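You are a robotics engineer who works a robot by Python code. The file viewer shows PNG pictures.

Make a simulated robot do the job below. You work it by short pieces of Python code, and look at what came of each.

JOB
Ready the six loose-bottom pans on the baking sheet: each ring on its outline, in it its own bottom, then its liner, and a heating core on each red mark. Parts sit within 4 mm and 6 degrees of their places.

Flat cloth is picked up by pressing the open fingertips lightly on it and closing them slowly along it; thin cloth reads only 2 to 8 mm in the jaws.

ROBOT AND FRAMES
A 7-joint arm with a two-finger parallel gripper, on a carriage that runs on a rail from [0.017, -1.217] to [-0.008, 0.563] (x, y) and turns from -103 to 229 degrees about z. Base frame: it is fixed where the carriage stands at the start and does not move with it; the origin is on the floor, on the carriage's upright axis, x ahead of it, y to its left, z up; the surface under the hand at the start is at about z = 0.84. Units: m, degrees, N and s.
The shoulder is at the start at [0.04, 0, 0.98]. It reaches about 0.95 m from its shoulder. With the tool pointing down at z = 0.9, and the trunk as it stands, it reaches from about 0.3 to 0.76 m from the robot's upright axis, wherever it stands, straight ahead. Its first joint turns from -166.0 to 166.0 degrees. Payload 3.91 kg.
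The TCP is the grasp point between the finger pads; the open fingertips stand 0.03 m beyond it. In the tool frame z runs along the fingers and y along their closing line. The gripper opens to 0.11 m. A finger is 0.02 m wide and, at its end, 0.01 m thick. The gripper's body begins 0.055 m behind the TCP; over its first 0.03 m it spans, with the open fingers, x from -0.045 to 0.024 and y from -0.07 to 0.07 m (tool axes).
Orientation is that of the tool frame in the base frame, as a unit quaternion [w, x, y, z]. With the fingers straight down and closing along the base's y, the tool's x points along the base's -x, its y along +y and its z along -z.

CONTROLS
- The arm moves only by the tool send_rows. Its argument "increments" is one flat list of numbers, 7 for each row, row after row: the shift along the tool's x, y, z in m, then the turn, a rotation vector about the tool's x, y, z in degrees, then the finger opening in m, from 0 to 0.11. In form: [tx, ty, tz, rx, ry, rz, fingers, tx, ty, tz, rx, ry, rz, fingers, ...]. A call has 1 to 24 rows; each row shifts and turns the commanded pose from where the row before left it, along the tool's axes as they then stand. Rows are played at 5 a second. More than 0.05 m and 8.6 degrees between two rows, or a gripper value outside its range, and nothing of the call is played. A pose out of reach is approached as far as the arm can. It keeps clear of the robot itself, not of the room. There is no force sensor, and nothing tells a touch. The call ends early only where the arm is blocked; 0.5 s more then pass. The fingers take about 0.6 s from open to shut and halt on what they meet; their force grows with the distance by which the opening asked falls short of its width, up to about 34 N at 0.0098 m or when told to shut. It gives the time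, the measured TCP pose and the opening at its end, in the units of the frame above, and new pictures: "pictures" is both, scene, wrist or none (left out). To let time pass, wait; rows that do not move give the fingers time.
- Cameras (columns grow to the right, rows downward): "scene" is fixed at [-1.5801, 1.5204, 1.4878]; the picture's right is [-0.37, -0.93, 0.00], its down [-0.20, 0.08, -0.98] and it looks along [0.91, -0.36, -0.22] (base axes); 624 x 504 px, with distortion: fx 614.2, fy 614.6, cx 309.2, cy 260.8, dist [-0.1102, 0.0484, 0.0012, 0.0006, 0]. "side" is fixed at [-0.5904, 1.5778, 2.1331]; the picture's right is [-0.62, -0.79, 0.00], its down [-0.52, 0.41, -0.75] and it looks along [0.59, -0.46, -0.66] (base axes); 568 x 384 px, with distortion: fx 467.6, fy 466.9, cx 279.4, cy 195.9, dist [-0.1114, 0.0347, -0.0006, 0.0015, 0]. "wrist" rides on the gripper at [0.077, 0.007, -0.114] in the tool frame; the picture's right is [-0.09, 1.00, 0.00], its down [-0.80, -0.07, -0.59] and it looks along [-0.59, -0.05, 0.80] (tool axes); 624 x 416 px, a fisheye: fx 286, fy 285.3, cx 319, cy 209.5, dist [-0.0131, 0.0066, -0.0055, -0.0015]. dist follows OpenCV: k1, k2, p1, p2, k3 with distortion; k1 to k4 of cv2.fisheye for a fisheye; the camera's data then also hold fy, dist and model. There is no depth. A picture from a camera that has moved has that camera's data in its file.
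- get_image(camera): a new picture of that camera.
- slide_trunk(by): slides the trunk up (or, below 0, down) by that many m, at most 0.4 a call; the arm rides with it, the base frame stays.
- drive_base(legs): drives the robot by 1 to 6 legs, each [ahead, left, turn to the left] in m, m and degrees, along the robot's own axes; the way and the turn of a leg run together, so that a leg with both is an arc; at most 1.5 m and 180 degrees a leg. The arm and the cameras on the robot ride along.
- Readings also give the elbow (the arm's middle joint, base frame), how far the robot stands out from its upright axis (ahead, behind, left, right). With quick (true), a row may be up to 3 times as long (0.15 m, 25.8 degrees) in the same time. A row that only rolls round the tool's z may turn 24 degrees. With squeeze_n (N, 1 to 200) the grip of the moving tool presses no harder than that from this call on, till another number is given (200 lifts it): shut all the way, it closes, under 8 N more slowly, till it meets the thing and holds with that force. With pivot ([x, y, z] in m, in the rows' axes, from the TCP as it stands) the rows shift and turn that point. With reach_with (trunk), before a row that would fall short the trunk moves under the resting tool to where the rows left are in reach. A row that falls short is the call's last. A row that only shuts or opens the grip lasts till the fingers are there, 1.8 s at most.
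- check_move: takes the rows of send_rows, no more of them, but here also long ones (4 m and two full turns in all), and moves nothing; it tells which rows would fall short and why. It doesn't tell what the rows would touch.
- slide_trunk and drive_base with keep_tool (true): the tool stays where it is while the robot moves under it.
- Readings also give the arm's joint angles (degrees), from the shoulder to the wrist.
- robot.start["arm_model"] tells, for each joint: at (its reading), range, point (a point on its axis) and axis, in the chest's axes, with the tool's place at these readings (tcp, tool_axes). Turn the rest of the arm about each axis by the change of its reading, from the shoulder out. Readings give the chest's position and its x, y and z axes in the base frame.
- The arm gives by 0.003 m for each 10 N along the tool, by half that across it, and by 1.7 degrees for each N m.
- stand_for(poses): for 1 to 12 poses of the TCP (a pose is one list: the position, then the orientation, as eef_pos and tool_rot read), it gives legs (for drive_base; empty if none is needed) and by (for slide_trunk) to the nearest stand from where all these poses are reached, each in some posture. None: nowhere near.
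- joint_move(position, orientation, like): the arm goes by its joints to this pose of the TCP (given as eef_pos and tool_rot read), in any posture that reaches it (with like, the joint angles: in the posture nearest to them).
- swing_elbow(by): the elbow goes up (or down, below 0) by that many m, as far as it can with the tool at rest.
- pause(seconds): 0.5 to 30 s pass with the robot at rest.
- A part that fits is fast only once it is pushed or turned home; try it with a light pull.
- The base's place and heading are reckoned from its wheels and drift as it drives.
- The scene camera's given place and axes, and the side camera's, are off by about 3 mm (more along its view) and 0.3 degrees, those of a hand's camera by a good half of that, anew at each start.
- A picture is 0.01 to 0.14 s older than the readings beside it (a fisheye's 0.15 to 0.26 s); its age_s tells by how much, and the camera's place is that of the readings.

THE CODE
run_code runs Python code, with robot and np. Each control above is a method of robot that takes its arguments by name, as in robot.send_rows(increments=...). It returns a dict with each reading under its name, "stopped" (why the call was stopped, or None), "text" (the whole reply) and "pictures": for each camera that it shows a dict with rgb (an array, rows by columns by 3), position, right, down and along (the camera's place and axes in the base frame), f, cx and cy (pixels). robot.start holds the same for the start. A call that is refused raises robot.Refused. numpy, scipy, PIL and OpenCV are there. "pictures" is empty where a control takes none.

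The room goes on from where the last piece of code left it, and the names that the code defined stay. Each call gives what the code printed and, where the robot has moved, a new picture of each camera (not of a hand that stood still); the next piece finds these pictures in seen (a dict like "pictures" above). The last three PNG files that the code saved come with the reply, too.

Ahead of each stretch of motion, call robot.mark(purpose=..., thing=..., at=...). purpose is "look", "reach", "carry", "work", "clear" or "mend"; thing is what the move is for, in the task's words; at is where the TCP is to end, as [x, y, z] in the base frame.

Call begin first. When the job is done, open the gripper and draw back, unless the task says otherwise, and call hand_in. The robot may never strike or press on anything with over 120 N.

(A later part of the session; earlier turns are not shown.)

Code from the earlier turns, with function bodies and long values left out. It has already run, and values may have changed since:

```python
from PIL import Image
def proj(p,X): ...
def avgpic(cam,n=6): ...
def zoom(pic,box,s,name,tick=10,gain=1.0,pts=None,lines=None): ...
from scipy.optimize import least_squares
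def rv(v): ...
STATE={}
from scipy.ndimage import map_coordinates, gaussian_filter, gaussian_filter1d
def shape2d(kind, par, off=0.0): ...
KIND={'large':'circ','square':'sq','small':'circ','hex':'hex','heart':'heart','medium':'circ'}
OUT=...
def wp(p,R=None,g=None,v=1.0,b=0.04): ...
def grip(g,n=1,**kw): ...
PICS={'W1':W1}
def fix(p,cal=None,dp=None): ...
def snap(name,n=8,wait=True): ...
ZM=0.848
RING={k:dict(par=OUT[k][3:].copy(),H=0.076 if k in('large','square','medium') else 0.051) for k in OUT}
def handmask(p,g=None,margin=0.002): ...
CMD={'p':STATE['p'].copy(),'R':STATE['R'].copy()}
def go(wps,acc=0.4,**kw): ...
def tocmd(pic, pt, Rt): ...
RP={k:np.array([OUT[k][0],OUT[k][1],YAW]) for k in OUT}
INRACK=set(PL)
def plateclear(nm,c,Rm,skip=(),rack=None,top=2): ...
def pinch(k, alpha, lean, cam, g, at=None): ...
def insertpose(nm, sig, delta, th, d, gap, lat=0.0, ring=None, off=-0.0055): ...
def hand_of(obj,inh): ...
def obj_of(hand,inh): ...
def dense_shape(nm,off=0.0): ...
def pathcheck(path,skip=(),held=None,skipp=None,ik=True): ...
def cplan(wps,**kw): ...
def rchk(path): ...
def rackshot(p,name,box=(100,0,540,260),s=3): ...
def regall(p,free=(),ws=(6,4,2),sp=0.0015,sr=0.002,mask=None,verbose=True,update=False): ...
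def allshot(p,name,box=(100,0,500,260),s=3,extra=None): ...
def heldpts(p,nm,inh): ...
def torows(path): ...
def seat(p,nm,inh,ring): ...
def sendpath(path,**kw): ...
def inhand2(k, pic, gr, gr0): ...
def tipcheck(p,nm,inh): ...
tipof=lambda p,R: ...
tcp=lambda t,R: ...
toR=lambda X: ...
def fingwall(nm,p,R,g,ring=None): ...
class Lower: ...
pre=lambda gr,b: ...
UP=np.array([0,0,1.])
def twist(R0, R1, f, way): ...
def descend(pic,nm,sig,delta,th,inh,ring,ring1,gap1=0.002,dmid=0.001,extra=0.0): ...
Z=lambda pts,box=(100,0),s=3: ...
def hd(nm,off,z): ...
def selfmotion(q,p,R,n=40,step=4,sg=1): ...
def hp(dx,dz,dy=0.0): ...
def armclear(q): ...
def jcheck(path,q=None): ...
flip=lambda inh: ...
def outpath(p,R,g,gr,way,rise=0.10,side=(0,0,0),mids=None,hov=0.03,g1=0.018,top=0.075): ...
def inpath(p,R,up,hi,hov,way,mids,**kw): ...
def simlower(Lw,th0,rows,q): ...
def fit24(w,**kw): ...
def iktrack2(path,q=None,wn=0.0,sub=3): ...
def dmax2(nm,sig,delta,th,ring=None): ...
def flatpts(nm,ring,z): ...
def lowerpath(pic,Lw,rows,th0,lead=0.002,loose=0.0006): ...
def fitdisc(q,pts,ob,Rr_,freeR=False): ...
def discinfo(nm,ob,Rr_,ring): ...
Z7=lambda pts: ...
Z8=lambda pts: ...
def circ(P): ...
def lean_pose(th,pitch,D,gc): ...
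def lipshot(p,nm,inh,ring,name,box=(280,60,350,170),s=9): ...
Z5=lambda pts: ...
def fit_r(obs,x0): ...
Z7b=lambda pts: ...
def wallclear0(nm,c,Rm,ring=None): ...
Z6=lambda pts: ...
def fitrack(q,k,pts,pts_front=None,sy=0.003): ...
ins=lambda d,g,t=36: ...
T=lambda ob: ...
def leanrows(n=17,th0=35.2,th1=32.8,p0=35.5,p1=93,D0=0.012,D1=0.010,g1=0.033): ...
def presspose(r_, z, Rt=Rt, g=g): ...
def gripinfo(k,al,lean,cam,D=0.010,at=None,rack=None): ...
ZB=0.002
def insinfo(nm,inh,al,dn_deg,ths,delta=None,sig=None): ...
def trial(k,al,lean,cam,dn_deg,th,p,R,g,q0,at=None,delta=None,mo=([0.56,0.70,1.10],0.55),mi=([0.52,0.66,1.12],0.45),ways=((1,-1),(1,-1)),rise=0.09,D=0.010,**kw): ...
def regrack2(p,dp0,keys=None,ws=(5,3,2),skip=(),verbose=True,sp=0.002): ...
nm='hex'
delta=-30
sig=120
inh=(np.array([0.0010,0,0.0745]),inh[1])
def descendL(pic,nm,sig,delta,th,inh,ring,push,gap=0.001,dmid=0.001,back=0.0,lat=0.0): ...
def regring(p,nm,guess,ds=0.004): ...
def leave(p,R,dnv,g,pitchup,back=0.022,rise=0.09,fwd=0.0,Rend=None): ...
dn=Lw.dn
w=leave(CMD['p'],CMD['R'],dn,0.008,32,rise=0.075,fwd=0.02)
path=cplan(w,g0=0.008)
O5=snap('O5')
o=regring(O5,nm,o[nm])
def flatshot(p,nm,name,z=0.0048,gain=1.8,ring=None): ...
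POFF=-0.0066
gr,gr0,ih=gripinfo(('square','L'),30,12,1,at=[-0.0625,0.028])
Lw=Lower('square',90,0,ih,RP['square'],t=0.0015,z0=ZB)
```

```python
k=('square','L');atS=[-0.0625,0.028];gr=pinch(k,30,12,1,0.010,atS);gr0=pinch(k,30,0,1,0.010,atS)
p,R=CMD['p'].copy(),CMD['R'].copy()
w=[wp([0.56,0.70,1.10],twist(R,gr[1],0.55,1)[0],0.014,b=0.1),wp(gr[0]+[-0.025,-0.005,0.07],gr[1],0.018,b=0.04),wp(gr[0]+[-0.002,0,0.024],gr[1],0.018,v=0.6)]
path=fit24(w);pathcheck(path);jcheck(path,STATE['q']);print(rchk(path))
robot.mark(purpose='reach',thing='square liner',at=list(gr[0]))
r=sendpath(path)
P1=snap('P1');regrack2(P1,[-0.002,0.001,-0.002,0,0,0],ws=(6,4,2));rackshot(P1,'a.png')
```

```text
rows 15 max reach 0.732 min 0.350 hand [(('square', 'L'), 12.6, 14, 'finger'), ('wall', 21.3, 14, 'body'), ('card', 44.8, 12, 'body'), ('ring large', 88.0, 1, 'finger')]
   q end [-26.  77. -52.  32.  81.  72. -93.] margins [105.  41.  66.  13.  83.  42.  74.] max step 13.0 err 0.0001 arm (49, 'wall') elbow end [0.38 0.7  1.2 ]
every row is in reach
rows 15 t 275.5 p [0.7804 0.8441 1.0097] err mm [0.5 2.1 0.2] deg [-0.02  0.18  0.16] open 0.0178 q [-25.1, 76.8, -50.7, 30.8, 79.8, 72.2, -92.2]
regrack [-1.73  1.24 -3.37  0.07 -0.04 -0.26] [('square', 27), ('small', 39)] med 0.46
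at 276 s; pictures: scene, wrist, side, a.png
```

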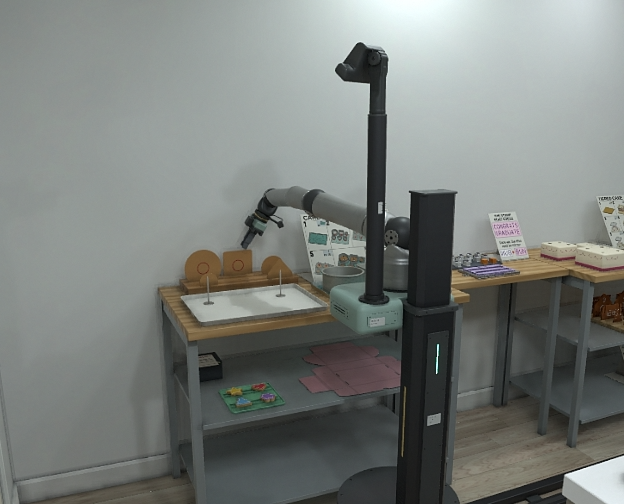

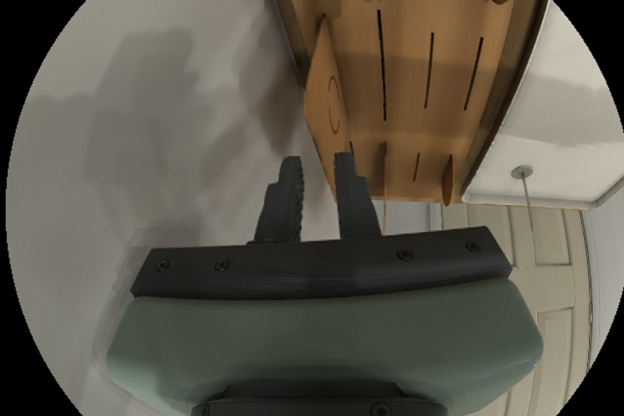

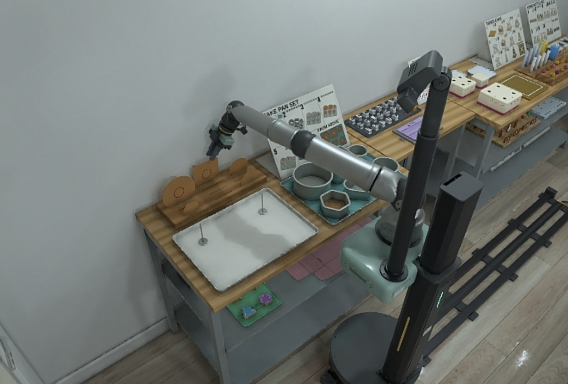

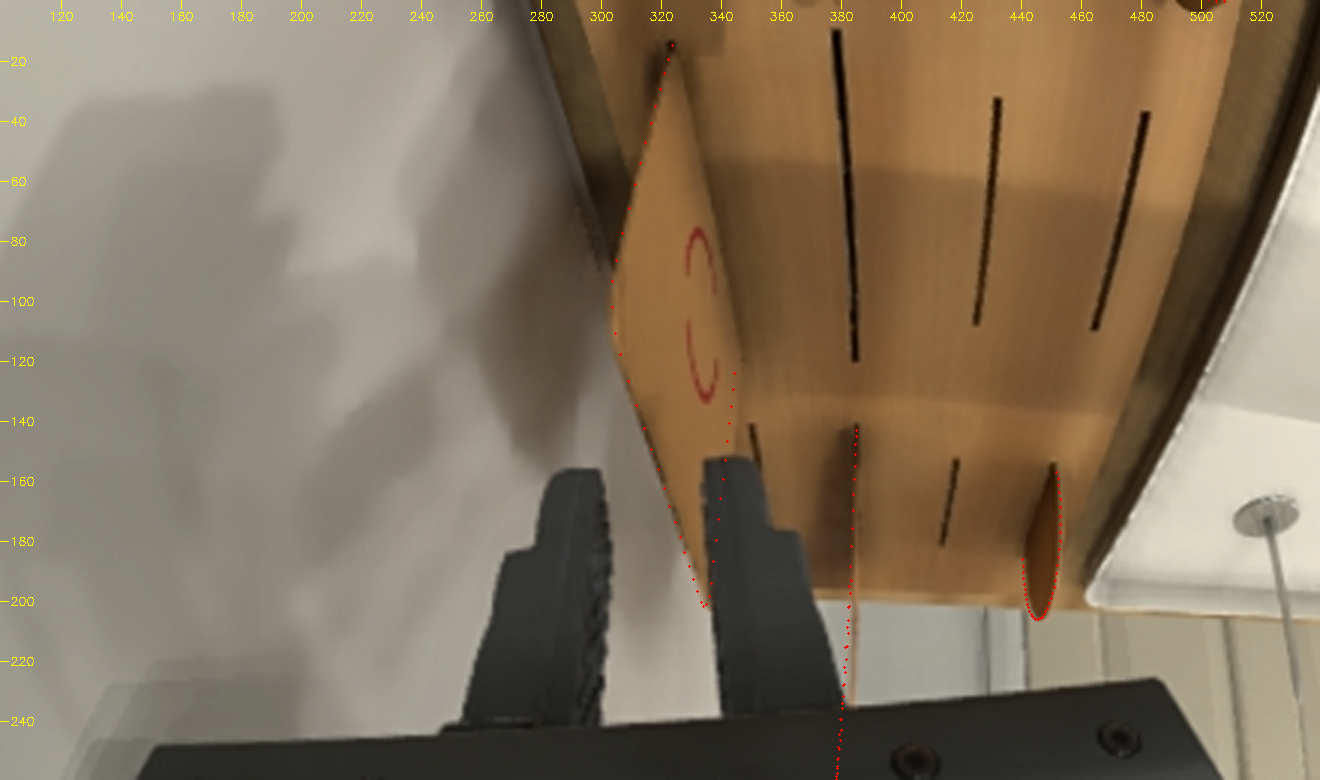

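```python
pc,Rc=tocmd(P1,*gr);print(pc-CMD['p'])
r=go([wp(pc+[-0.0005,0,-0.0005],Rc,0.018,v=0.4)]);grip(0.0)
P2=snap('P2',wait=False);regrack2(P2,P1['dp'],ws=(5,3,2),skip=[k]);
zoom(P2,(100,0,540,260),3,'b.png',tick=20,gain=1.3)
inh=inhand2(k,P2,gr,gr0);print(inh[0],tipcheck(P2,'square',inh));rackshot(P2,'a.png')
```

```text
[ 0.0039 -0.0022 -0.0214]
rows 2 t 276.8 p [0.7821 0.8389 0.987 ] err mm [-1.3 -1.5 -0.6] deg [-0.   -0.09 -0.08] open 0.0178 q [-24.5, 78.5, -49.7, 30.7, 79.9, 70.6, -93.3]
grip 0.0 -> 0.0028 t 278.0 p [0.782  0.8384 0.9882] None
regrack [-2.35  0.44 -1.79  0.13  0.01 -0.31] [('heart', 8), ('small', 39)] med 0.35
grip offset mm [ 0.  -2.9 -0.8] spin 0.09
[0.004  0.     0.0889] [307.6007  21.6659]
at 278 s; pictures: scene, wrist, side, b.png, a.png
```

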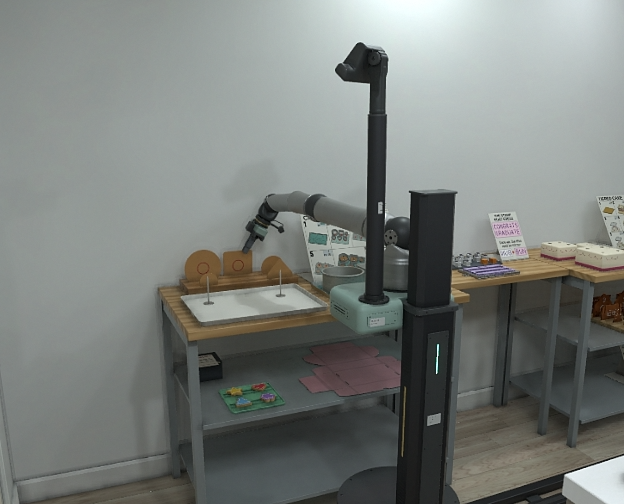

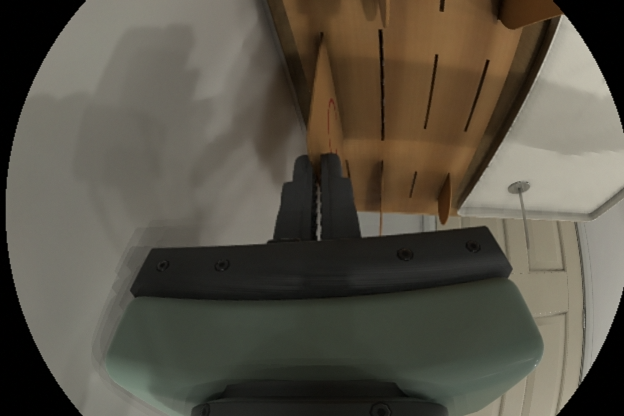

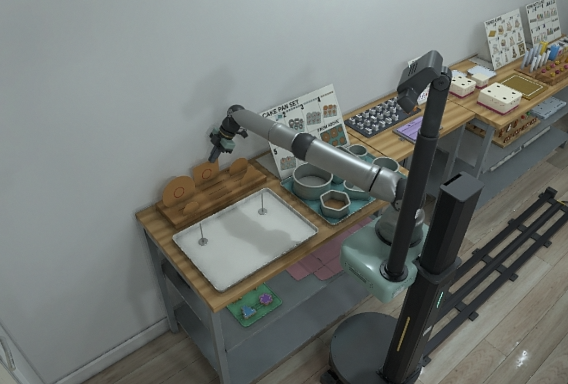

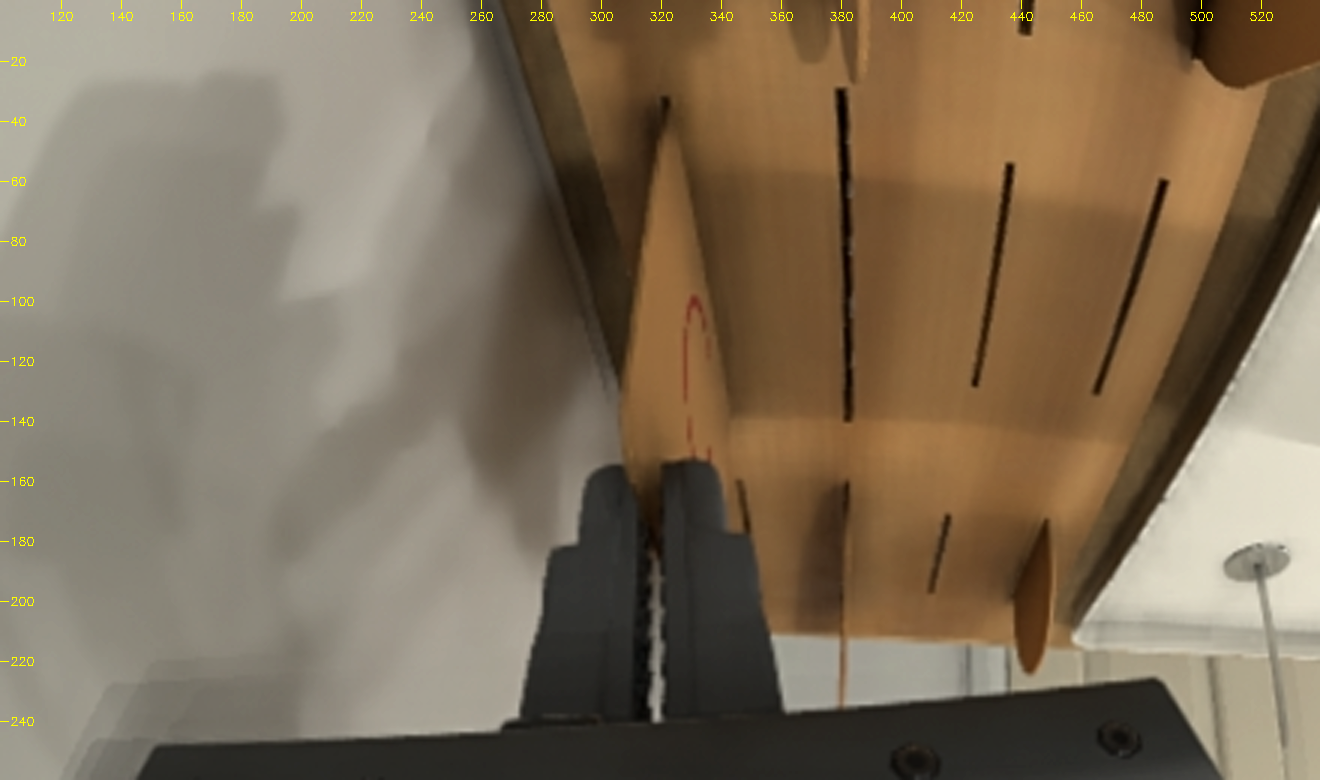

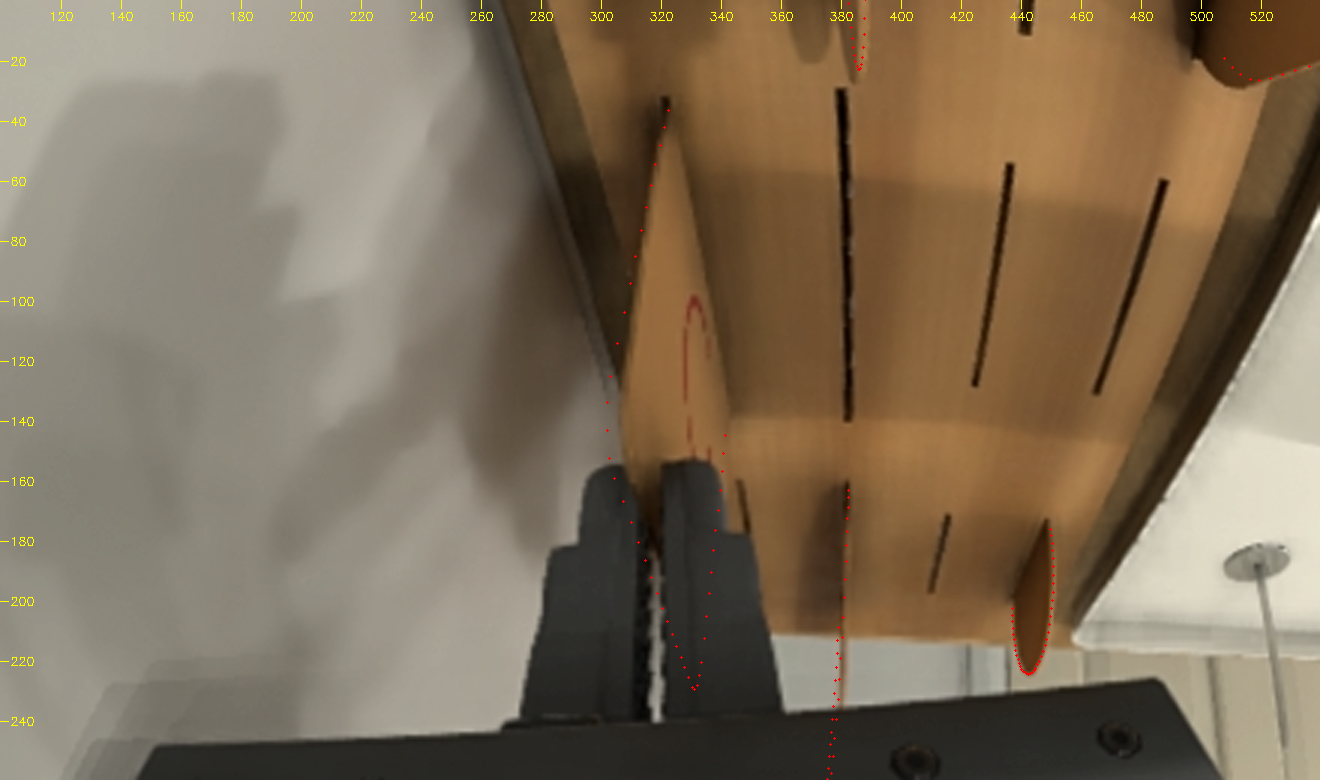

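```python
nm='square';delta=0;sig=90;th=42;INRACK.discard(k)
hi=hand_of(insertpose(nm,sig,delta,th,0.006,ZB,off=POFF),inh);hov=RING[nm]['H']+0.004
path=fit24(inpath(CMD['p'],CMD['R'],np.array([-0.03,0,1]),hi,hov,-1,[([0.57,0.64,1.14],0.45)],high=0.13,over=0.13,back=(-0.02,0,0)))
pathcheck(path,held=(nm,inh));jcheck(path,STATE['q']);print(rchk(path))
print([ (i,plateclear(nm,*obj_of((w_['p'],w_['R']),inh),top=1)[0]) for i,w_ in enumerate(path)])
```

```text
rows 19 max reach 0.735 min 0.489 hand [('wall', 18.5, 0, 'body'), ('card', 49.1, 0, 'body'), ('ring square', 76.8, 18, 'finger'), ('ring medium', 83.0, 18, 'body')] plate [('rack', -5.2, 0), ('ring square', 9.2, 18), ('table', 24.8, 0), ('ring large', 28.0, 18)]
   q end [  8.  55. -55. 106.  88.  99. -85.] margins [124.  40.  83.  28.  76.  15.  80.] max step 15.0 err 0.0001 arm (46, 'wall') elbow end [0.35 0.49 1.34]
every row is in reach
[(0, (-7.3, 'rack')), (1, (-5.2, 'rack')), (2, (16.0, 'rack')), (3, (41.5, 'wall')), (4, (56.3, ('medium', 'L'))), (5, (53.9, ('medium', 'L'))), (6, (48.4, ('heart', 'L'))), (7, (47.8, ('heart', 'L'))), (8, (62.1, ('heart', 'L'))), (9, (69.8, ('heart', 'L'))), (10, (79.0, ('heart', 'L'))), (11, (78.0, 'ring large')), (12, (74.5, 'ring large')), (13, (72.4, 'ring large')), (14, (70.0, 'ring large')), (15, (66.1, 'ring large')), (16, (58.7, 'ring large')), (17, (45.9, 'ring square')), (18, (20.6, 'ring square')), (19, (9.2, 'ring square'))]
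at 278 s; pictures: scene, wrist, side
```

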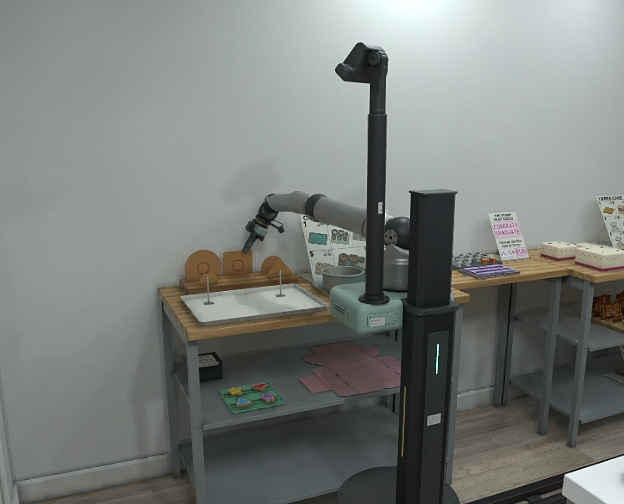

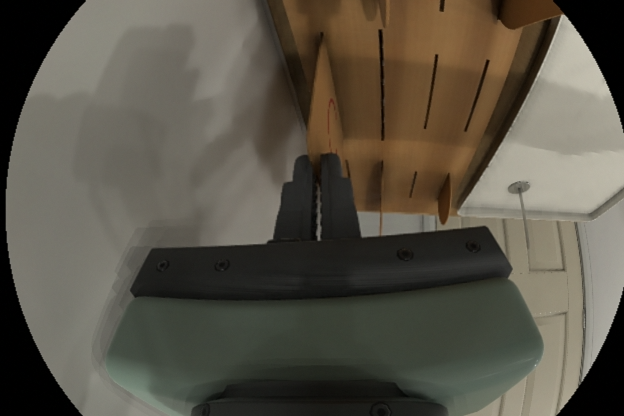

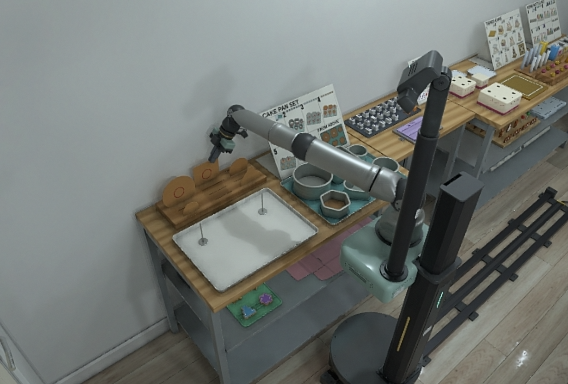

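```python
robot.mark(purpose='carry',thing='square liner',at=list(hi[0]))
r=sendpath(path)
P3=snap('P3');o=regall(P3,free=[nm]);print('tip',tipcheck(P3,nm,inh),'open',STATE['open']);seat(P3,nm,inh,o[nm])
allshot(P3,'a.png',extra=heldpts(P3,nm,inh),box=(150,0,500,260))
pts=proj(fix(P3),heldpts(P3,nm,inh));Image.fromarray(np.hstack([zoom(P3,(290,5,335,165),6,None,gain=1.5,pts=pts),zoom(P3,(290,5,335,165),6,None,gain=1.5)])).save('b.png')
ps=avgpic('side',8);PICS['P3s']=ps;uv=proj(ps,heldpts(P3,nm,inh));c_=uv.mean(0).astype(int);bx=(c_[0]-30,c_[1]-25,c_[0]+30,c_[1]+35)
Image.fromarray(np.hstack([zoom(ps,bx,9,None,gain=1.4,pts=uv[::2]),zoom(ps,bx,9,None,gain=1.4)])).save('c.png')
```

```text
rows 19 t 282.4 p [0.4803 0.3225 1.0182] err mm [ 0.8 -1.6  0.7] deg [-0.04  0.13 -0.26] open 0.0002 q [9.7, 53.5, -52.4, 105.4, 86.2, 97.2, -84.6]
cam [-0.72 -2.41 -1.35 -0.05  0.05 -0.12] outline pts 65 med 0.28
   [('large', -3.9, -2.6, -0.0), ('square', -1.0, 0.0, -1.2), ('small', -2.2, 0.2, 0.0)]
tip [307.6007  21.6659] open 0.0002
tilt 42.2 d 4.7 lat -0.2 gap 77.8 wall,low (None, 12.9)
at 283 s; pictures: scene, wrist, side, a.png, b.png, c.png
```

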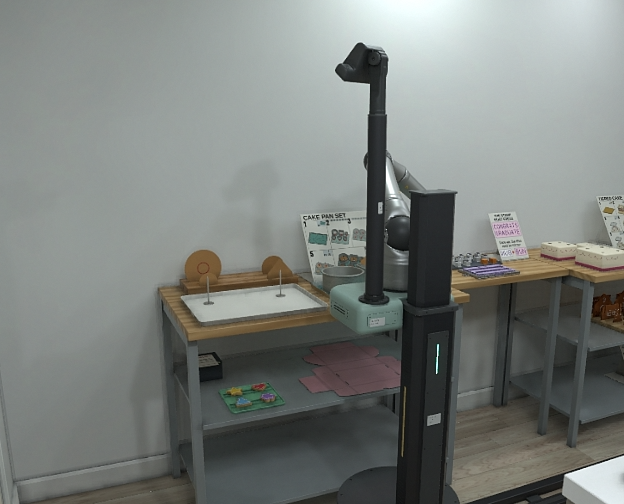

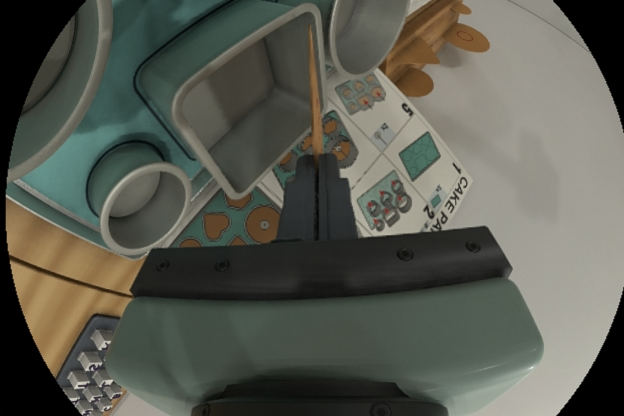

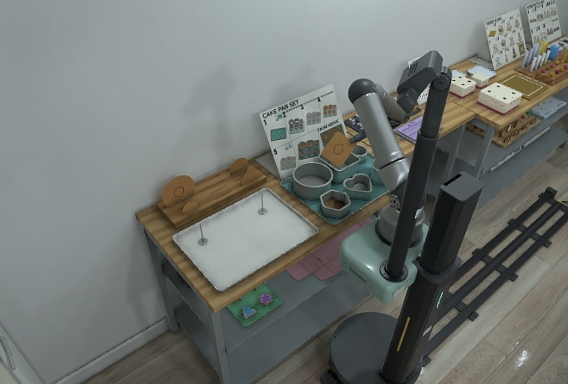

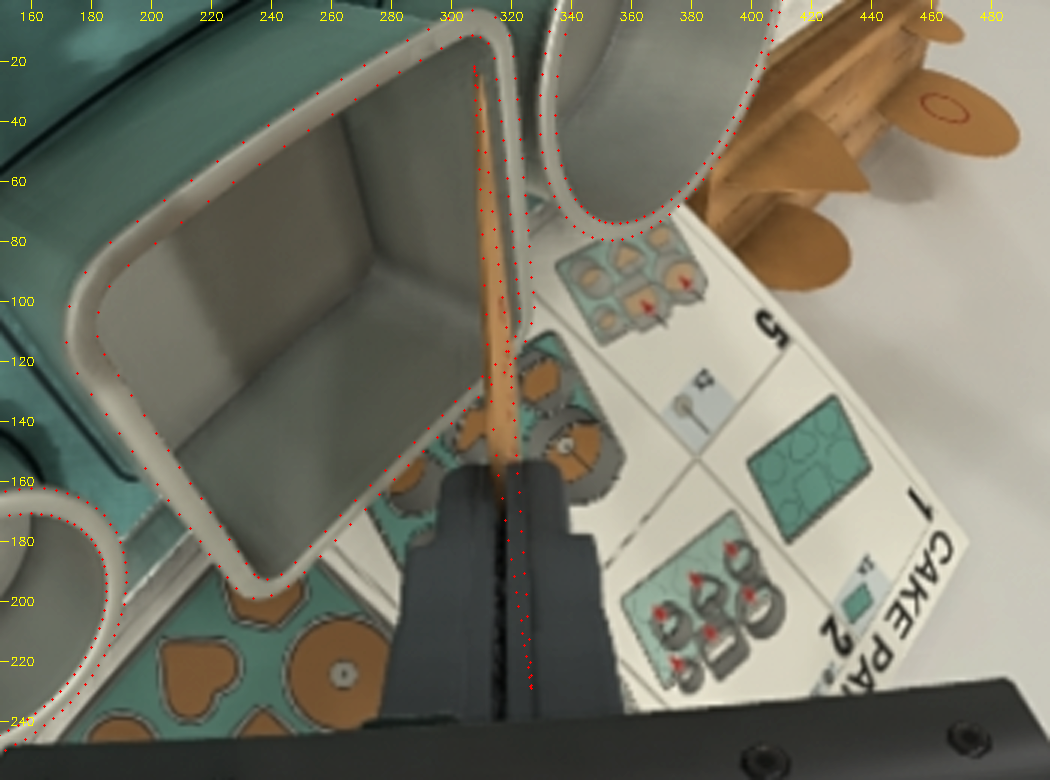

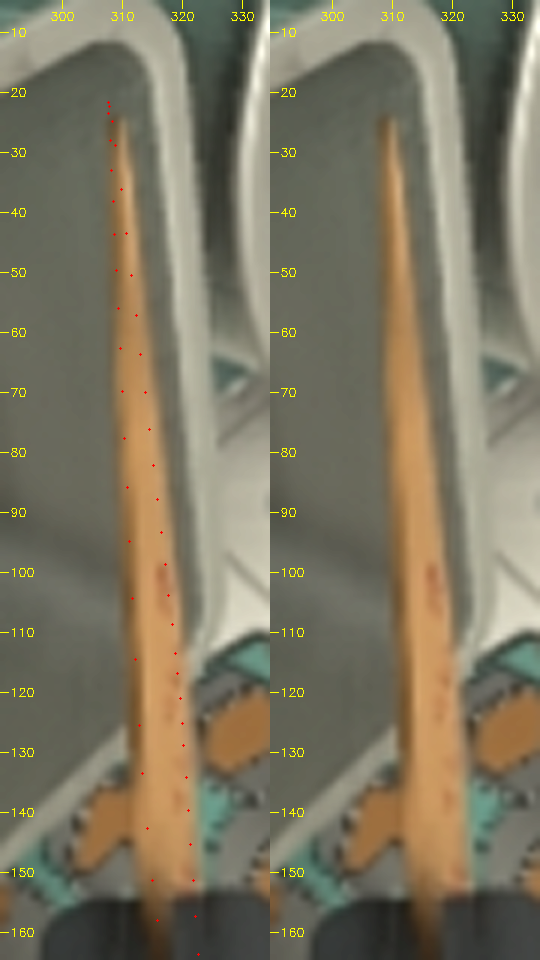

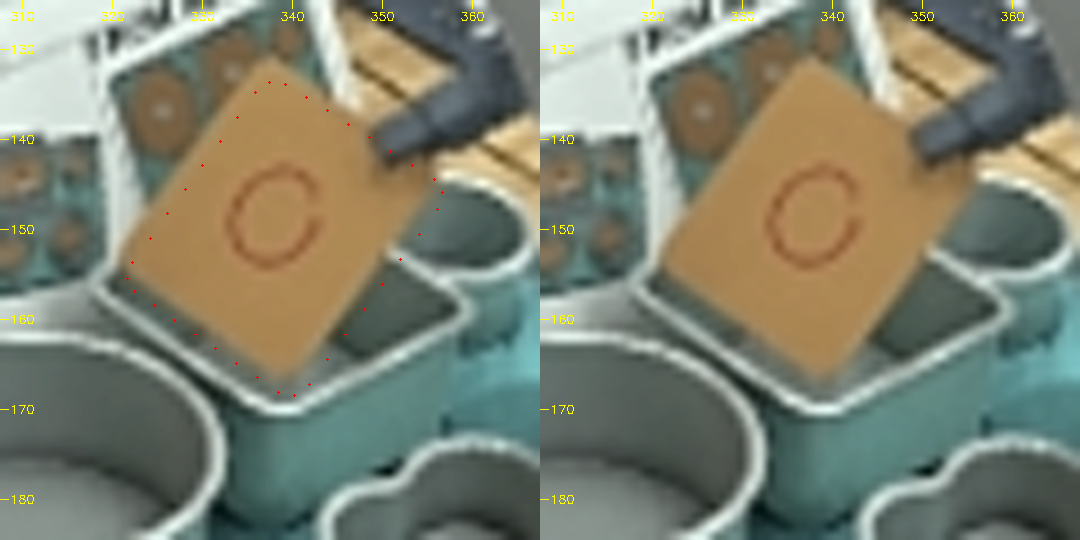

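```python
def sidefit(ps,pw,nm,inh,vtip=None,mask=None,name='c.png'):
    q=fix(pw);P2,N2=shape2d(KIND[nm],RING[nm]['par'],POFF);P2=dense_shape(nm,POFF)[::12];Tn=np.roll(P2,-1,0)-np.roll(P2,1,0);N2=np.c_[Tn[:,1],-Tn[:,0]];N2/=np.linalg.norm(N2,axis=1)[:,None]
    if (N2*P2).sum()<0: N2=-N2
    im=ps['rgb'].astype(float);G=im[...,0]-im[...,2];Gl=im.mean(2)
    def ih(x):
        D=rv(np.array([0,x[0],0]));pv=np.array([0,0,0.025]);return pv+D@(inh[0]-pv)+[x[1],0,x[2]],D@inh[1]
    def UV(x,e=0):
        c,Rm=obj_of((q['t'],q['R']),ih(x));return proj(ps,c+np.c_[P2+N2*(x[5]+e),np.zeros(len(P2))]@Rm.T)+x[3:5]
    x=np.array([0,0,0,-1.1,-2.2,0.0]);tipw=q['t']+q['R']@[0,0,0.015]
    for w in (2.5,1.5,1.0):
        u=UV(x);t=np.roll(u,-1,0)-np.roll(u,1,0);n=np.c_[t[:,1],-t[:,0]];n/=np.linalg.norm(n,axis=1)[:,None];n*=np.sign(((UV(x,0.001)-u)*n).sum(1))[:,None]
        s=np.arange(-w,w+0.01,0.1);S=u[:,None]+n[:,None]*s[None,:,None];f=lambda S,G:map_coordinates(G,[S[...,1],S[...,0]],order=3,mode='nearest')
        g=f(S-n[:,None]*0.8,G)-f(S+n[:,None]*0.8,G);j=g.argmax(1);e=S[np.arange(len(j)),j]
        c,Rm=obj_of((q['t'],q['R']),ih(x));X=c+np.c_[P2,np.zeros(len(P2))]@Rm.T
        ok=(g.max(1)>25)&(j>0)&(j<len(s)-1)&(np.linalg.norm(X-tipw,axis=1)>0.022)
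        def res(x):
            r=[((UV(x)-e)*n).sum(1)[ok]/0.25,x[:3]/[0.02,0.002,0.002],(x[3:5]-[-1.1,-2.2])/0.6,[x[5]/0.002]]
            if vtip is not None: r.append([(tipcheck(pw,nm,ih(x))[1]-vtip)/0.3])
            return np.concatenate(r)
        s_=least_squares(res,x,x_scale=[0.01,0.001,0.001,1,1,0.001],loss='soft_l1');x=s_.x
    print('spin %.2f'%np.degrees(x[0]),'dx,dz mm',(x[1:3]*1e3).round(1),'px',x[3:5].round(2),'size mm %.1f'%(x[5]*1e3),'n',ok.sum(),'med',np.median(abs(s_.fun)).round(2))
    u=UV(x);c_=u.mean(0).astype(int);bx=(c_[0]-30,c_[1]-30,c_[0]+30,c_[1]+30);zoom(ps,bx,10,name,gain=1.4,pts=np.vstack([u[::2]]))
    return ih(x)
inh2=sidefit(ps,P3,nm,inh,vtip=24.0);print(inh2[0]);seat(P3,nm,inh2,o[nm])
```

```text
spin -0.41 dx,dz mm [-1.2 -0.8] px [-0.74 -1.73] size mm 0.7 n 131 med 0.38
[0.0023 0.     0.0882]
tilt 42.2 d 3.6 lat -1.3 gap 78.9 wall,low (None, 14.4)
at 283 s; pictures: c.png
```

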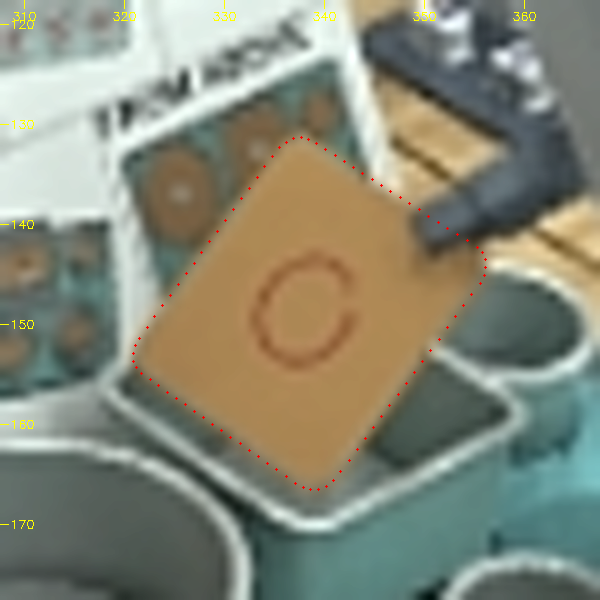

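```python
POFF=-0.0064;inh=inh2;ring=o[nm].copy();RP[nm]=ring.copy()
T=lambda ob:tocmd(P3,*hand_of(ob,inh));dm=dmax2(nm,sig,delta,th,ring);print(dm);ins=lambda d,g:insertpose(nm,sig,delta,th,d,g,ring=ring,off=POFF)
w=[wp(*T(ins(0.009,0.070)),0.0,v=0.25,b=0.003),wp(*T(ins(0.010,0.02)),0.0,v=0.25,b=0.004),wp(*T(ins(dm-0.0035,ZB+0.001)),0.0,v=0.15)]
path=cplan(w);pathcheck(path);jcheck(path,STATE['q'])
robot.mark(purpose='carry',thing='square liner',at=list(path[-1]['p']))
r=sendpath(path)
P4=snap('P4');o=regring(P4,nm,ring);seat(P4,nm,inh,o[nm])
allshot(P4,'a.png',extra=heldpts(P4,nm,inh),box=(150,0,450,260))
```

```text
0.014900937753016142
rows 8 max reach 0.508 min 0.504 hand [('ring medium', 10.8, 7, 'body'), ('ring square', 15.7, 7, 'finger'), ('ring small', 49.9, 7, 'body')]
   q end [ 12.  61. -48. 105.  91.  95. -91.] margins [152.  57.  95.  41.  73.  18.  81.] max step 1.0 err 0.0000 arm (88, 'ring medium') elbow end [0.37 0.47 1.3 ]
rows 8 t 285.6 p [0.4772 0.3291 0.9417] err mm [-1.4 -2.2  0.1] deg [-0.24 -0.18 -0.16] open 0.0002 q [11.6, 61.5, -48.2, 105.6, 91.2, 95.4, -91.2]
[(77, [-0.9, 0.3]), (77, [-0.9, 0.3]), (76, [-1.0, 0.3]), (76, [-0.9, 0.3]), (76, [-1.0, 0.3])]
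cam [-1.61 -1.35 -1.49  0.04  0.04 -0.03] outline pts 70 square [-0.9  0.3] yaw -1.1
tilt 42.1 d 10.1 lat 1.9 gap 4.7 wall,low (0.05, 7.0)
at 286 s; pictures: scene, wrist, side, a.png
```

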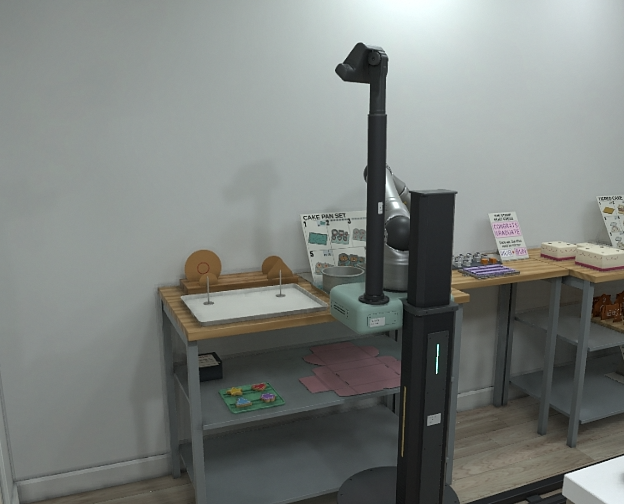

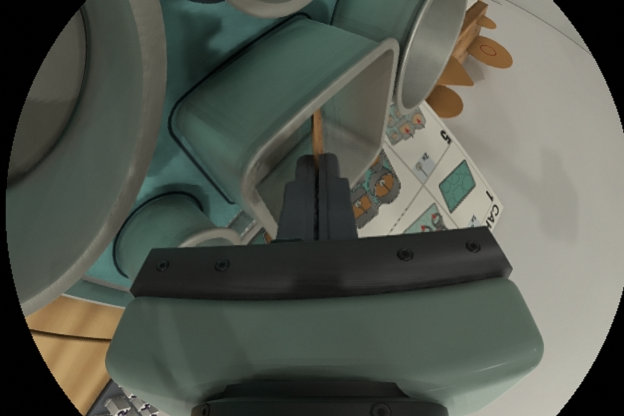

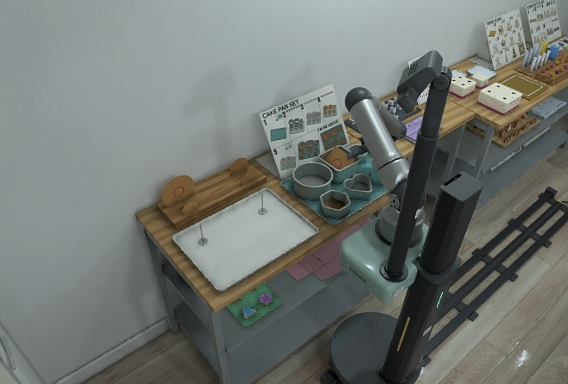

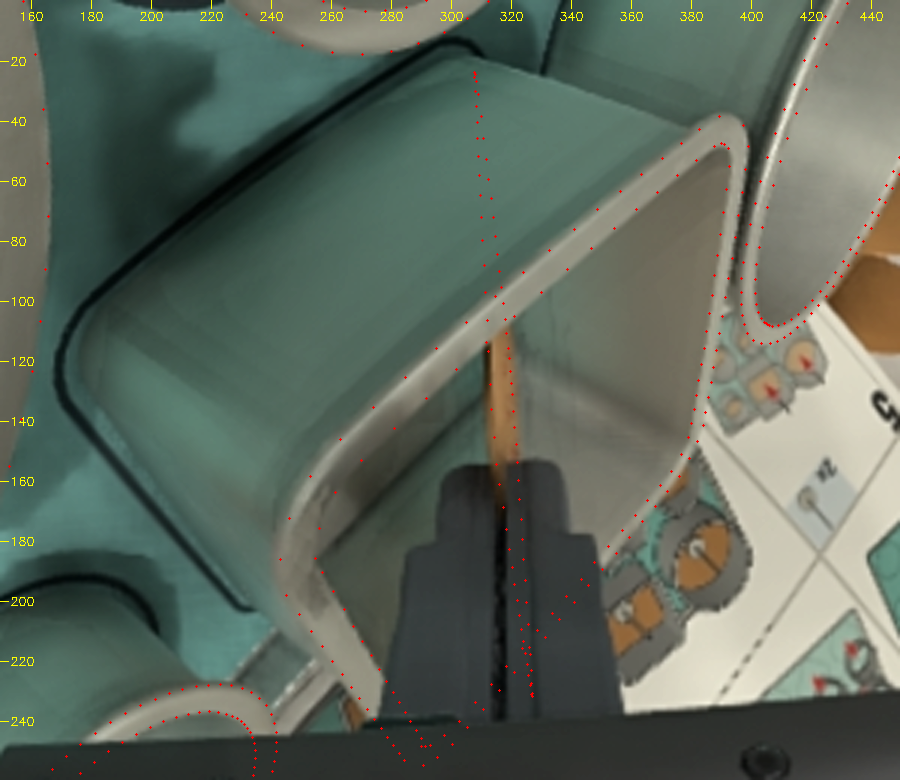

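```python
ring=o[nm].copy();RP[nm]=ring.copy();Lw=Lower(nm,sig,delta,inh,ring,t=0.0015,z0=ZB);print(Lw.D0,Lw.xA)
def layrows(Lw,th0,th1,p1,g,n,D1=0.007,f1=1.0):
    tha=th0-np.degrees((g-0.0015)/2/Lw.len);u=np.cumsum(np.minimum(np.minimum(np.arange(n)+1.0,(n-np.arange(n))*1.5),2.0));u/=u[-1]
    return [(tha+(th1-tha)*v**1.15,th0+(p1-th0)*v,Lw.D0+(D1-Lw.D0)*v,g,1+(f1-1)*v) for v in u]
def laypath(pic,Lw,th0,rows,push,out=(0.004,0.012,0.03)):
    g=rows[0][3];h=hand_of(Lw.ob(th0,0.0003,push),Lw.inh);pc,Rc=tocmd(pic,*h)
    A=[dict(p=CMD['p'].copy(),R=CMD['R'].copy(),g=0.0),dict(p=pc,R=Rc,g=0.0)];B=[dict(p=pc,R=Rc,g=g)];W=[]
    for r_ in rows:
        h=Lw.pose(*r_,push=push);pc,Rc=tocmd(pic,*h);B.append(dict(p=pc,R=Rc,g=g));W.append(fingwall(Lw.nm,*h,g,Lw.ring))
    pp=np.radians(rows[-1][1]);v=-(Lw.dn*np.cos(pp)-UP*np.sin(pp))
    for b in out: B.append(dict(p=pc+v*b,R=Rc,g=g));W.append(fingwall(Lw.nm,h[0]+v*b,h[1],g,Lw.ring))
    print('wall',W);return A,B
for f1 in (1.0,0.5):
    rows=layrows(Lw,42,31,73,0.014,6,f1=f1);Lw.show(rows);A_,B_=laypath(P4,Lw,42,rows,-0.0025,out=(0.005,0.015,0.035,0.06,0.075));jcheck(B_,STATE['q']);print(np.round(torows(A_),4))
```

```text
0.010840556656832298 -0.0005836504019973358
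[38.5 45.  10.5 14.   1. ] wall 7.9 upper finger over plate 10.8 reach 0.502 [(10.8, 'ring medium', 'body')]
[37.2 50.9  9.7 14.   1. ] wall 6.8 upper finger over plate 8.9 reach 0.491 [(14.3, 'ring medium', 'body')]
[35.6 56.8  9.  14.   1. ] wall 5.3 upper finger over plate 6.9 reach 0.479 [(18.5, 'ring medium', 'body')]
[34.  62.7  8.3 14.   1. ] wall 3.8 upper finger over plate 4.8 reach 0.468 [(22.8, 'ring medium', 'body')]
[32.3 68.6  7.5 14.   1. ] wall 2.3 upper finger over plate 2.8 reach 0.456 [(26.9, 'ring medium', 'body')]
[31. 73.  7. 14.  1.] wall 1.3 upper finger over plate 1.3 reach 0.447 [(29.7, 'ring medium', 'body')]
wall [6.3, 5.0, 3.4, 1.7, 0.6, 0.0, 3.4, 3.4, 10.5, 34.4, 49.0]
   q end [ -6.  52. -64. 115.  91.  75. -99.] margins [154.  57.  83.  30.  64.  22.  67.] max step 4.0 err 0.0001 arm (91, 'ring medium') elbow end [0.34 0.56 1.36]
[[-0.0003 -0.0006  0.0039 -0.136   0.2417 -0.0392  0.    ]]
[38.5 45.  10.5 14.   1. ] wall 8.0 upper finger over plate 10.8 reach 0.506 [(12.3, 'ring medium', 'body')]
[37.2 50.9  9.7 14.   0.9] wall 7.1 upper finger over plate 9.0 reach 0.504 [(19.1, 'ring medium', 'body')]
[35.6 56.8  9.  14.   0.8] wall 5.7 upper finger over plate 7.1 reach 0.501 [(26.7, 'ring medium', 'body')]
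[34.  62.7  8.3 14.   0.7] wall 4.8 upper finger over plate 5.4 reach 0.498 [(34.5, 'ring medium', 'body')]
[32.3 68.6  7.5 14.   0.6] wall 4.5 upper finger over plate 3.7 reach 0.495 [(40.3, 'ring small', 'finger')]
[31.  73.   7.  14.   0.5] wall 4.6 upper finger over plate 2.6 reach 0.493 [(38.2, 'ring small', 'finger')]
wall [6.3, 5.3, 4.1, 4.0, 4.4, 3.4, 3.4, 3.4, 12.3, 36.3, 50.8]
   q end [ -7.  56. -67. 105.  77.  79. -86.] margins [154.  56.  80.  39.  73.  22.  80.] max step 4.0 err 0.0002 arm (93, 'ring medium') elbow end [0.36 0.57 1.34]
[[-0.0003 -0.0006  0.0039 -0.136   0.2417 -0.0392  0.    ]]
at 286 s; pictures: none, as the robot has not moved
```

```python
rows=layrows(Lw,42,31,73,0.014,6,f1=0.45);A_,B_=laypath(P4,Lw,42,rows,-0.0025,out=(0.005,0.016,0.04,0.068,0.08))
sendpath(A_);robot.mark(purpose='clear',thing='square liner',at=list(B_[-1]['p']));grip(0.014)
dcmd=CMD['p']-B_[0]['p']
r=sendpath(B_)
P5=snap('P5');o=regring(P5,nm,ring);allshot(P5,'a.png',extra=flatpts(nm,o[nm],0.0048),box=(200,0,520,260));flatshot(P5,nm,'b.png')
```

```text
wall [6.3, 5.3, 4.2, 4.3, 4.5, 3.4, 3.4, 3.4, 17.3, 44.2, 56.0]
rows 1 t 286.7 p [0.4807 0.3312 0.9406] err mm [ 0.2 -1.5  1.7] deg [-0.04 -0.04  0.3 ] open 0.0002 q [11.5, 61.8, -47.8, 104.9, 91.1, 95.3, -91.0]
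grip 0.014 -> 0.0142 t 287.3 p [0.4803 0.3311 0.9394] None
rows 11 t 290.0 p [0.4844 0.3074 1.0078] err mm [-0.4 -0.8 -0.2] deg [-0.06 -0.25 -0.  ] open 0.0142 q [-7.4, 56.5, -68.0, 103.9, 75.2, 79.8, -85.0]
[(91, [-0.2, 1.1]), (91, [-0.2, 1.1]), (91, [-0.2, 1.1]), (91, [-0.2, 1.1]), (91, [-0.2, 1.1])]
cam [-0.87 -1.52 -0.49 -0.24  0.06  0.02] outline pts 65 square [-0.2  1.1] yaw -1.1
at 290 s; pictures: scene, wrist, side, a.png, b.png
```

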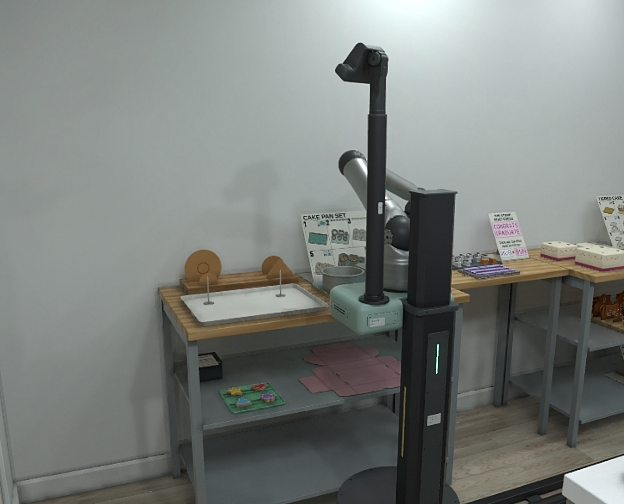

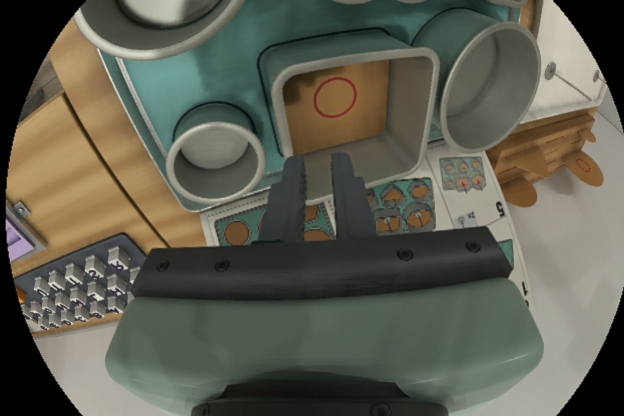

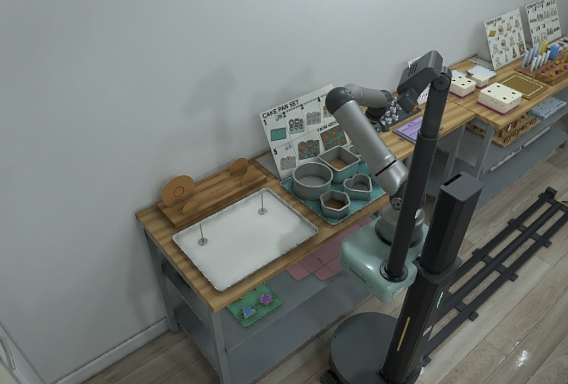

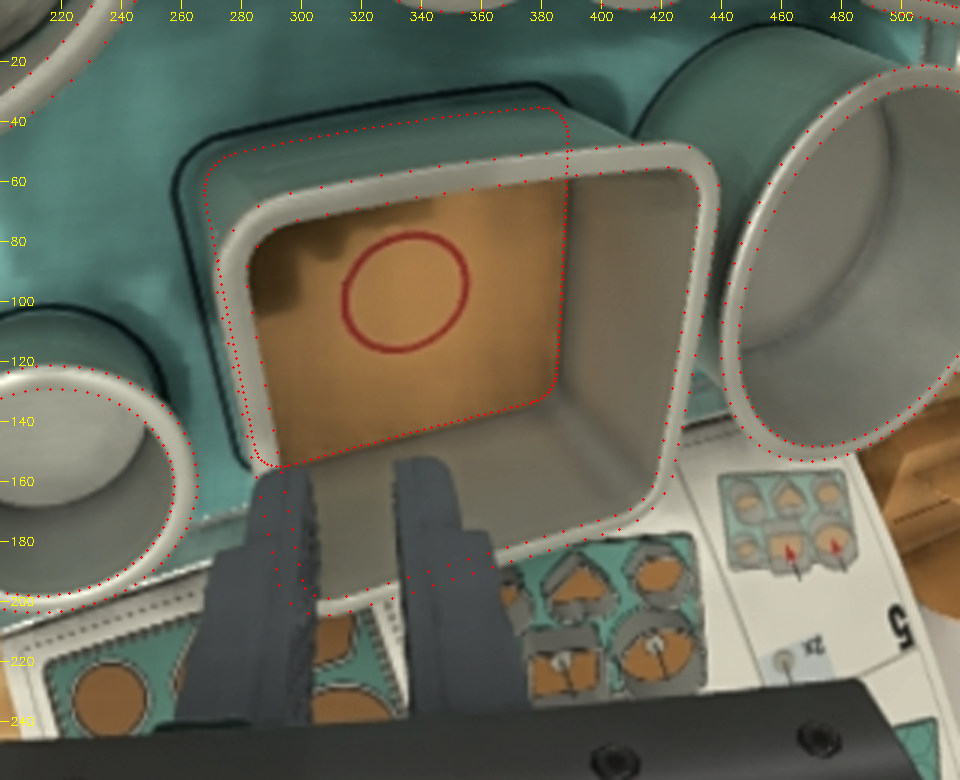

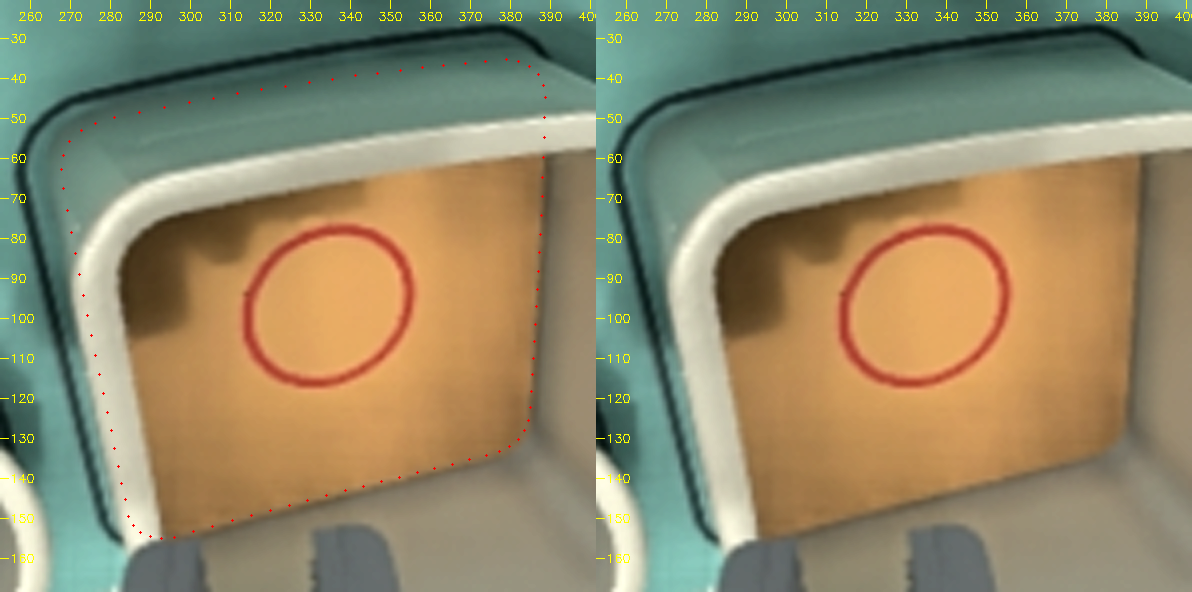

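```python
def redfit(p,nm,z=0.0048,ring=None):
    q=fix(p);ring=p['rings'][nm] if ring is None else ring;im=p['rgb'].astype(float);Rd=im[...,0]/(im[...,1]+1)
    c=np.array(ring[:2],float);a=np.linspace(0,2*np.pi,90,endpoint=False);E=np.c_[np.cos(a),np.sin(a)];rr=np.arange(0.014,0.030,0.0001);M=handmask(p)
    for it in range(3):
        X=c+E[:,None]*rr[None,:,None];uv=proj(q,np.c_[X.reshape(-1,2),np.full(X.size//2,ZM+z)]).reshape(len(a),-1,2);V=map_coordinates(Rd,[uv[...,1],uv[...,0]],order=1)
        V=V-np.median(V,axis=1)[:,None];j=V.argmax(1);ok=(V.max(1)>0.3);w_=np.clip(V-0.5*V.max(1)[:,None],0,None)*(abs(rr[None]-rr[j][:,None])<0.002);r_=(w_*rr).sum(1)/np.maximum(w_.sum(1),1e-9)
        Pp=c+E*r_[:,None];s=least_squares(lambda x:(np.linalg.norm(Pp[ok]-x[:2],axis=1)-x[2])/0.0003,np.r_[c,0.022],loss='cauchy',x_scale=0.001);c=s.x[:2]
    print(nm,'mark',c.round(4),'r %.1f'%(s.x[2]*1e3),'off ring',((c-ring[:2])*1e3).round(1),'off outline',((c-OUT[nm][:2])*1e3).round(1),'n',ok.sum(),'rms %.2f'%(np.sqrt(np.mean(s.fun**2))*0.3));return c
MARK={'square':redfit(P5,'square')}
RP['large'][:2]=OUT['large'][:2]+np.array([-0.0037,-0.0017])
for a in [(('large','L'),45,9,1),(('large','L'),55,6,1),(('large','L'),60,5,1),(('large','L'),65,4,1)]: gripinfo(*a)
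trial(('large','L'),50,8,1,32,36,CMD['p'],CMD['R'],0.014,STATE['q'],rise=0.04,mo=([0.56,0.72,1.10],0.55),mi=([0.58,0.82,1.17],0.4),high=0.15,over=0.13)
```

```text
square mark [0.522 0.377] r 22.4 off ring [1.  0.1] off outline [0.8 1.2] n 90 rms 0.08
large 45 9 1 tcp [0.742 0.969 0.985] reach 0.732 [(55.1, 'wall', 'body'), (69.4, ('medium', 'L'), 'body')] inh [-0.     -0.      0.0947]
large 55 6 1 tcp [0.743 0.958 0.972] reach 0.733 [(32.7, ('medium', 'L'), 'body'), (50.7, 'wall', 'body')] inh [-0.      0.      0.0947]
large 60 5 1 tcp [0.744 0.954 0.965] reach 0.734 [(12.2, ('medium', 'L'), 'body'), (43.7, ('heart', 'L'), 'body')] inh [0.     0.     0.0947]
large 65 4 1 tcp [0.744 0.95  0.958] reach 0.737 [(1.3, ('medium', 'L'), 'body'), (34.1, 'rack', 'body')] inh [0.     0.     0.0947]
out way 1 80
rows 20 max reach 0.730 min 0.461 hand [(('medium', 'L'), 51.7, 19, 'body'), ('wall', 53.6, 19, 'body'), (('heart', 'L'), 70.4, 19, 'body'), ('ring square', 71.6, 0, 'finger')]
   q end [-30.  81. -45.  34.  99.  69. -97.] margins [109.  37.  75.  32.  65.  33.  71.] max step 17.0 err 0.0001 arm (70, 'wall') elbow end [0.37 0.74 1.18]
  in way 1 244
rows 38 max reach 0.797 min 0.303 hand [('wall', 30.1, 8, 'wrist'), ('ring heart', 39.1, 37, 'body'), ('ring hex', 41.9, 37, 'body'), ('ring square', 47.6, 37, 'finger')] plate [('rack', -12.9, 0), ('table', 5.4, 37), ('sheet', 20.2, 37), ('ring square', 21.9, 37)]
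   q end [  88.   67.   63.  141. -164.   14. -172.] margins [67. 38. 57.  3.  0.  0.  0.] max step 24.0 err 0.1367 arm (60, 'wall') elbow end [0.08 0.21 1.27]
  in way -1 -116
rows 24 max reach 0.730 min 0.312 hand [('ring heart', 39.1, 23, 'body'), ('ring hex', 41.9, 23, 'body'), ('ring square', 47.6, 23, 'finger'), ('wall', 52.7, 2, 'body')] plate [('rack', -12.7, 0), ('table', 5.4, 23), ('sheet', 20.2, 23), ('ring square', 21.9, 23)]
   q end [-16.  53. -50. 141. 120.  86. -68.] margins [103.  39.  76.   5.  44.  29.  76.] max step 15.0 err 0.0002 arm (70, 'wall') elbow end [0.34 0.63 1.35]
at 290 s; pictures: none, as the robot has not moved
```

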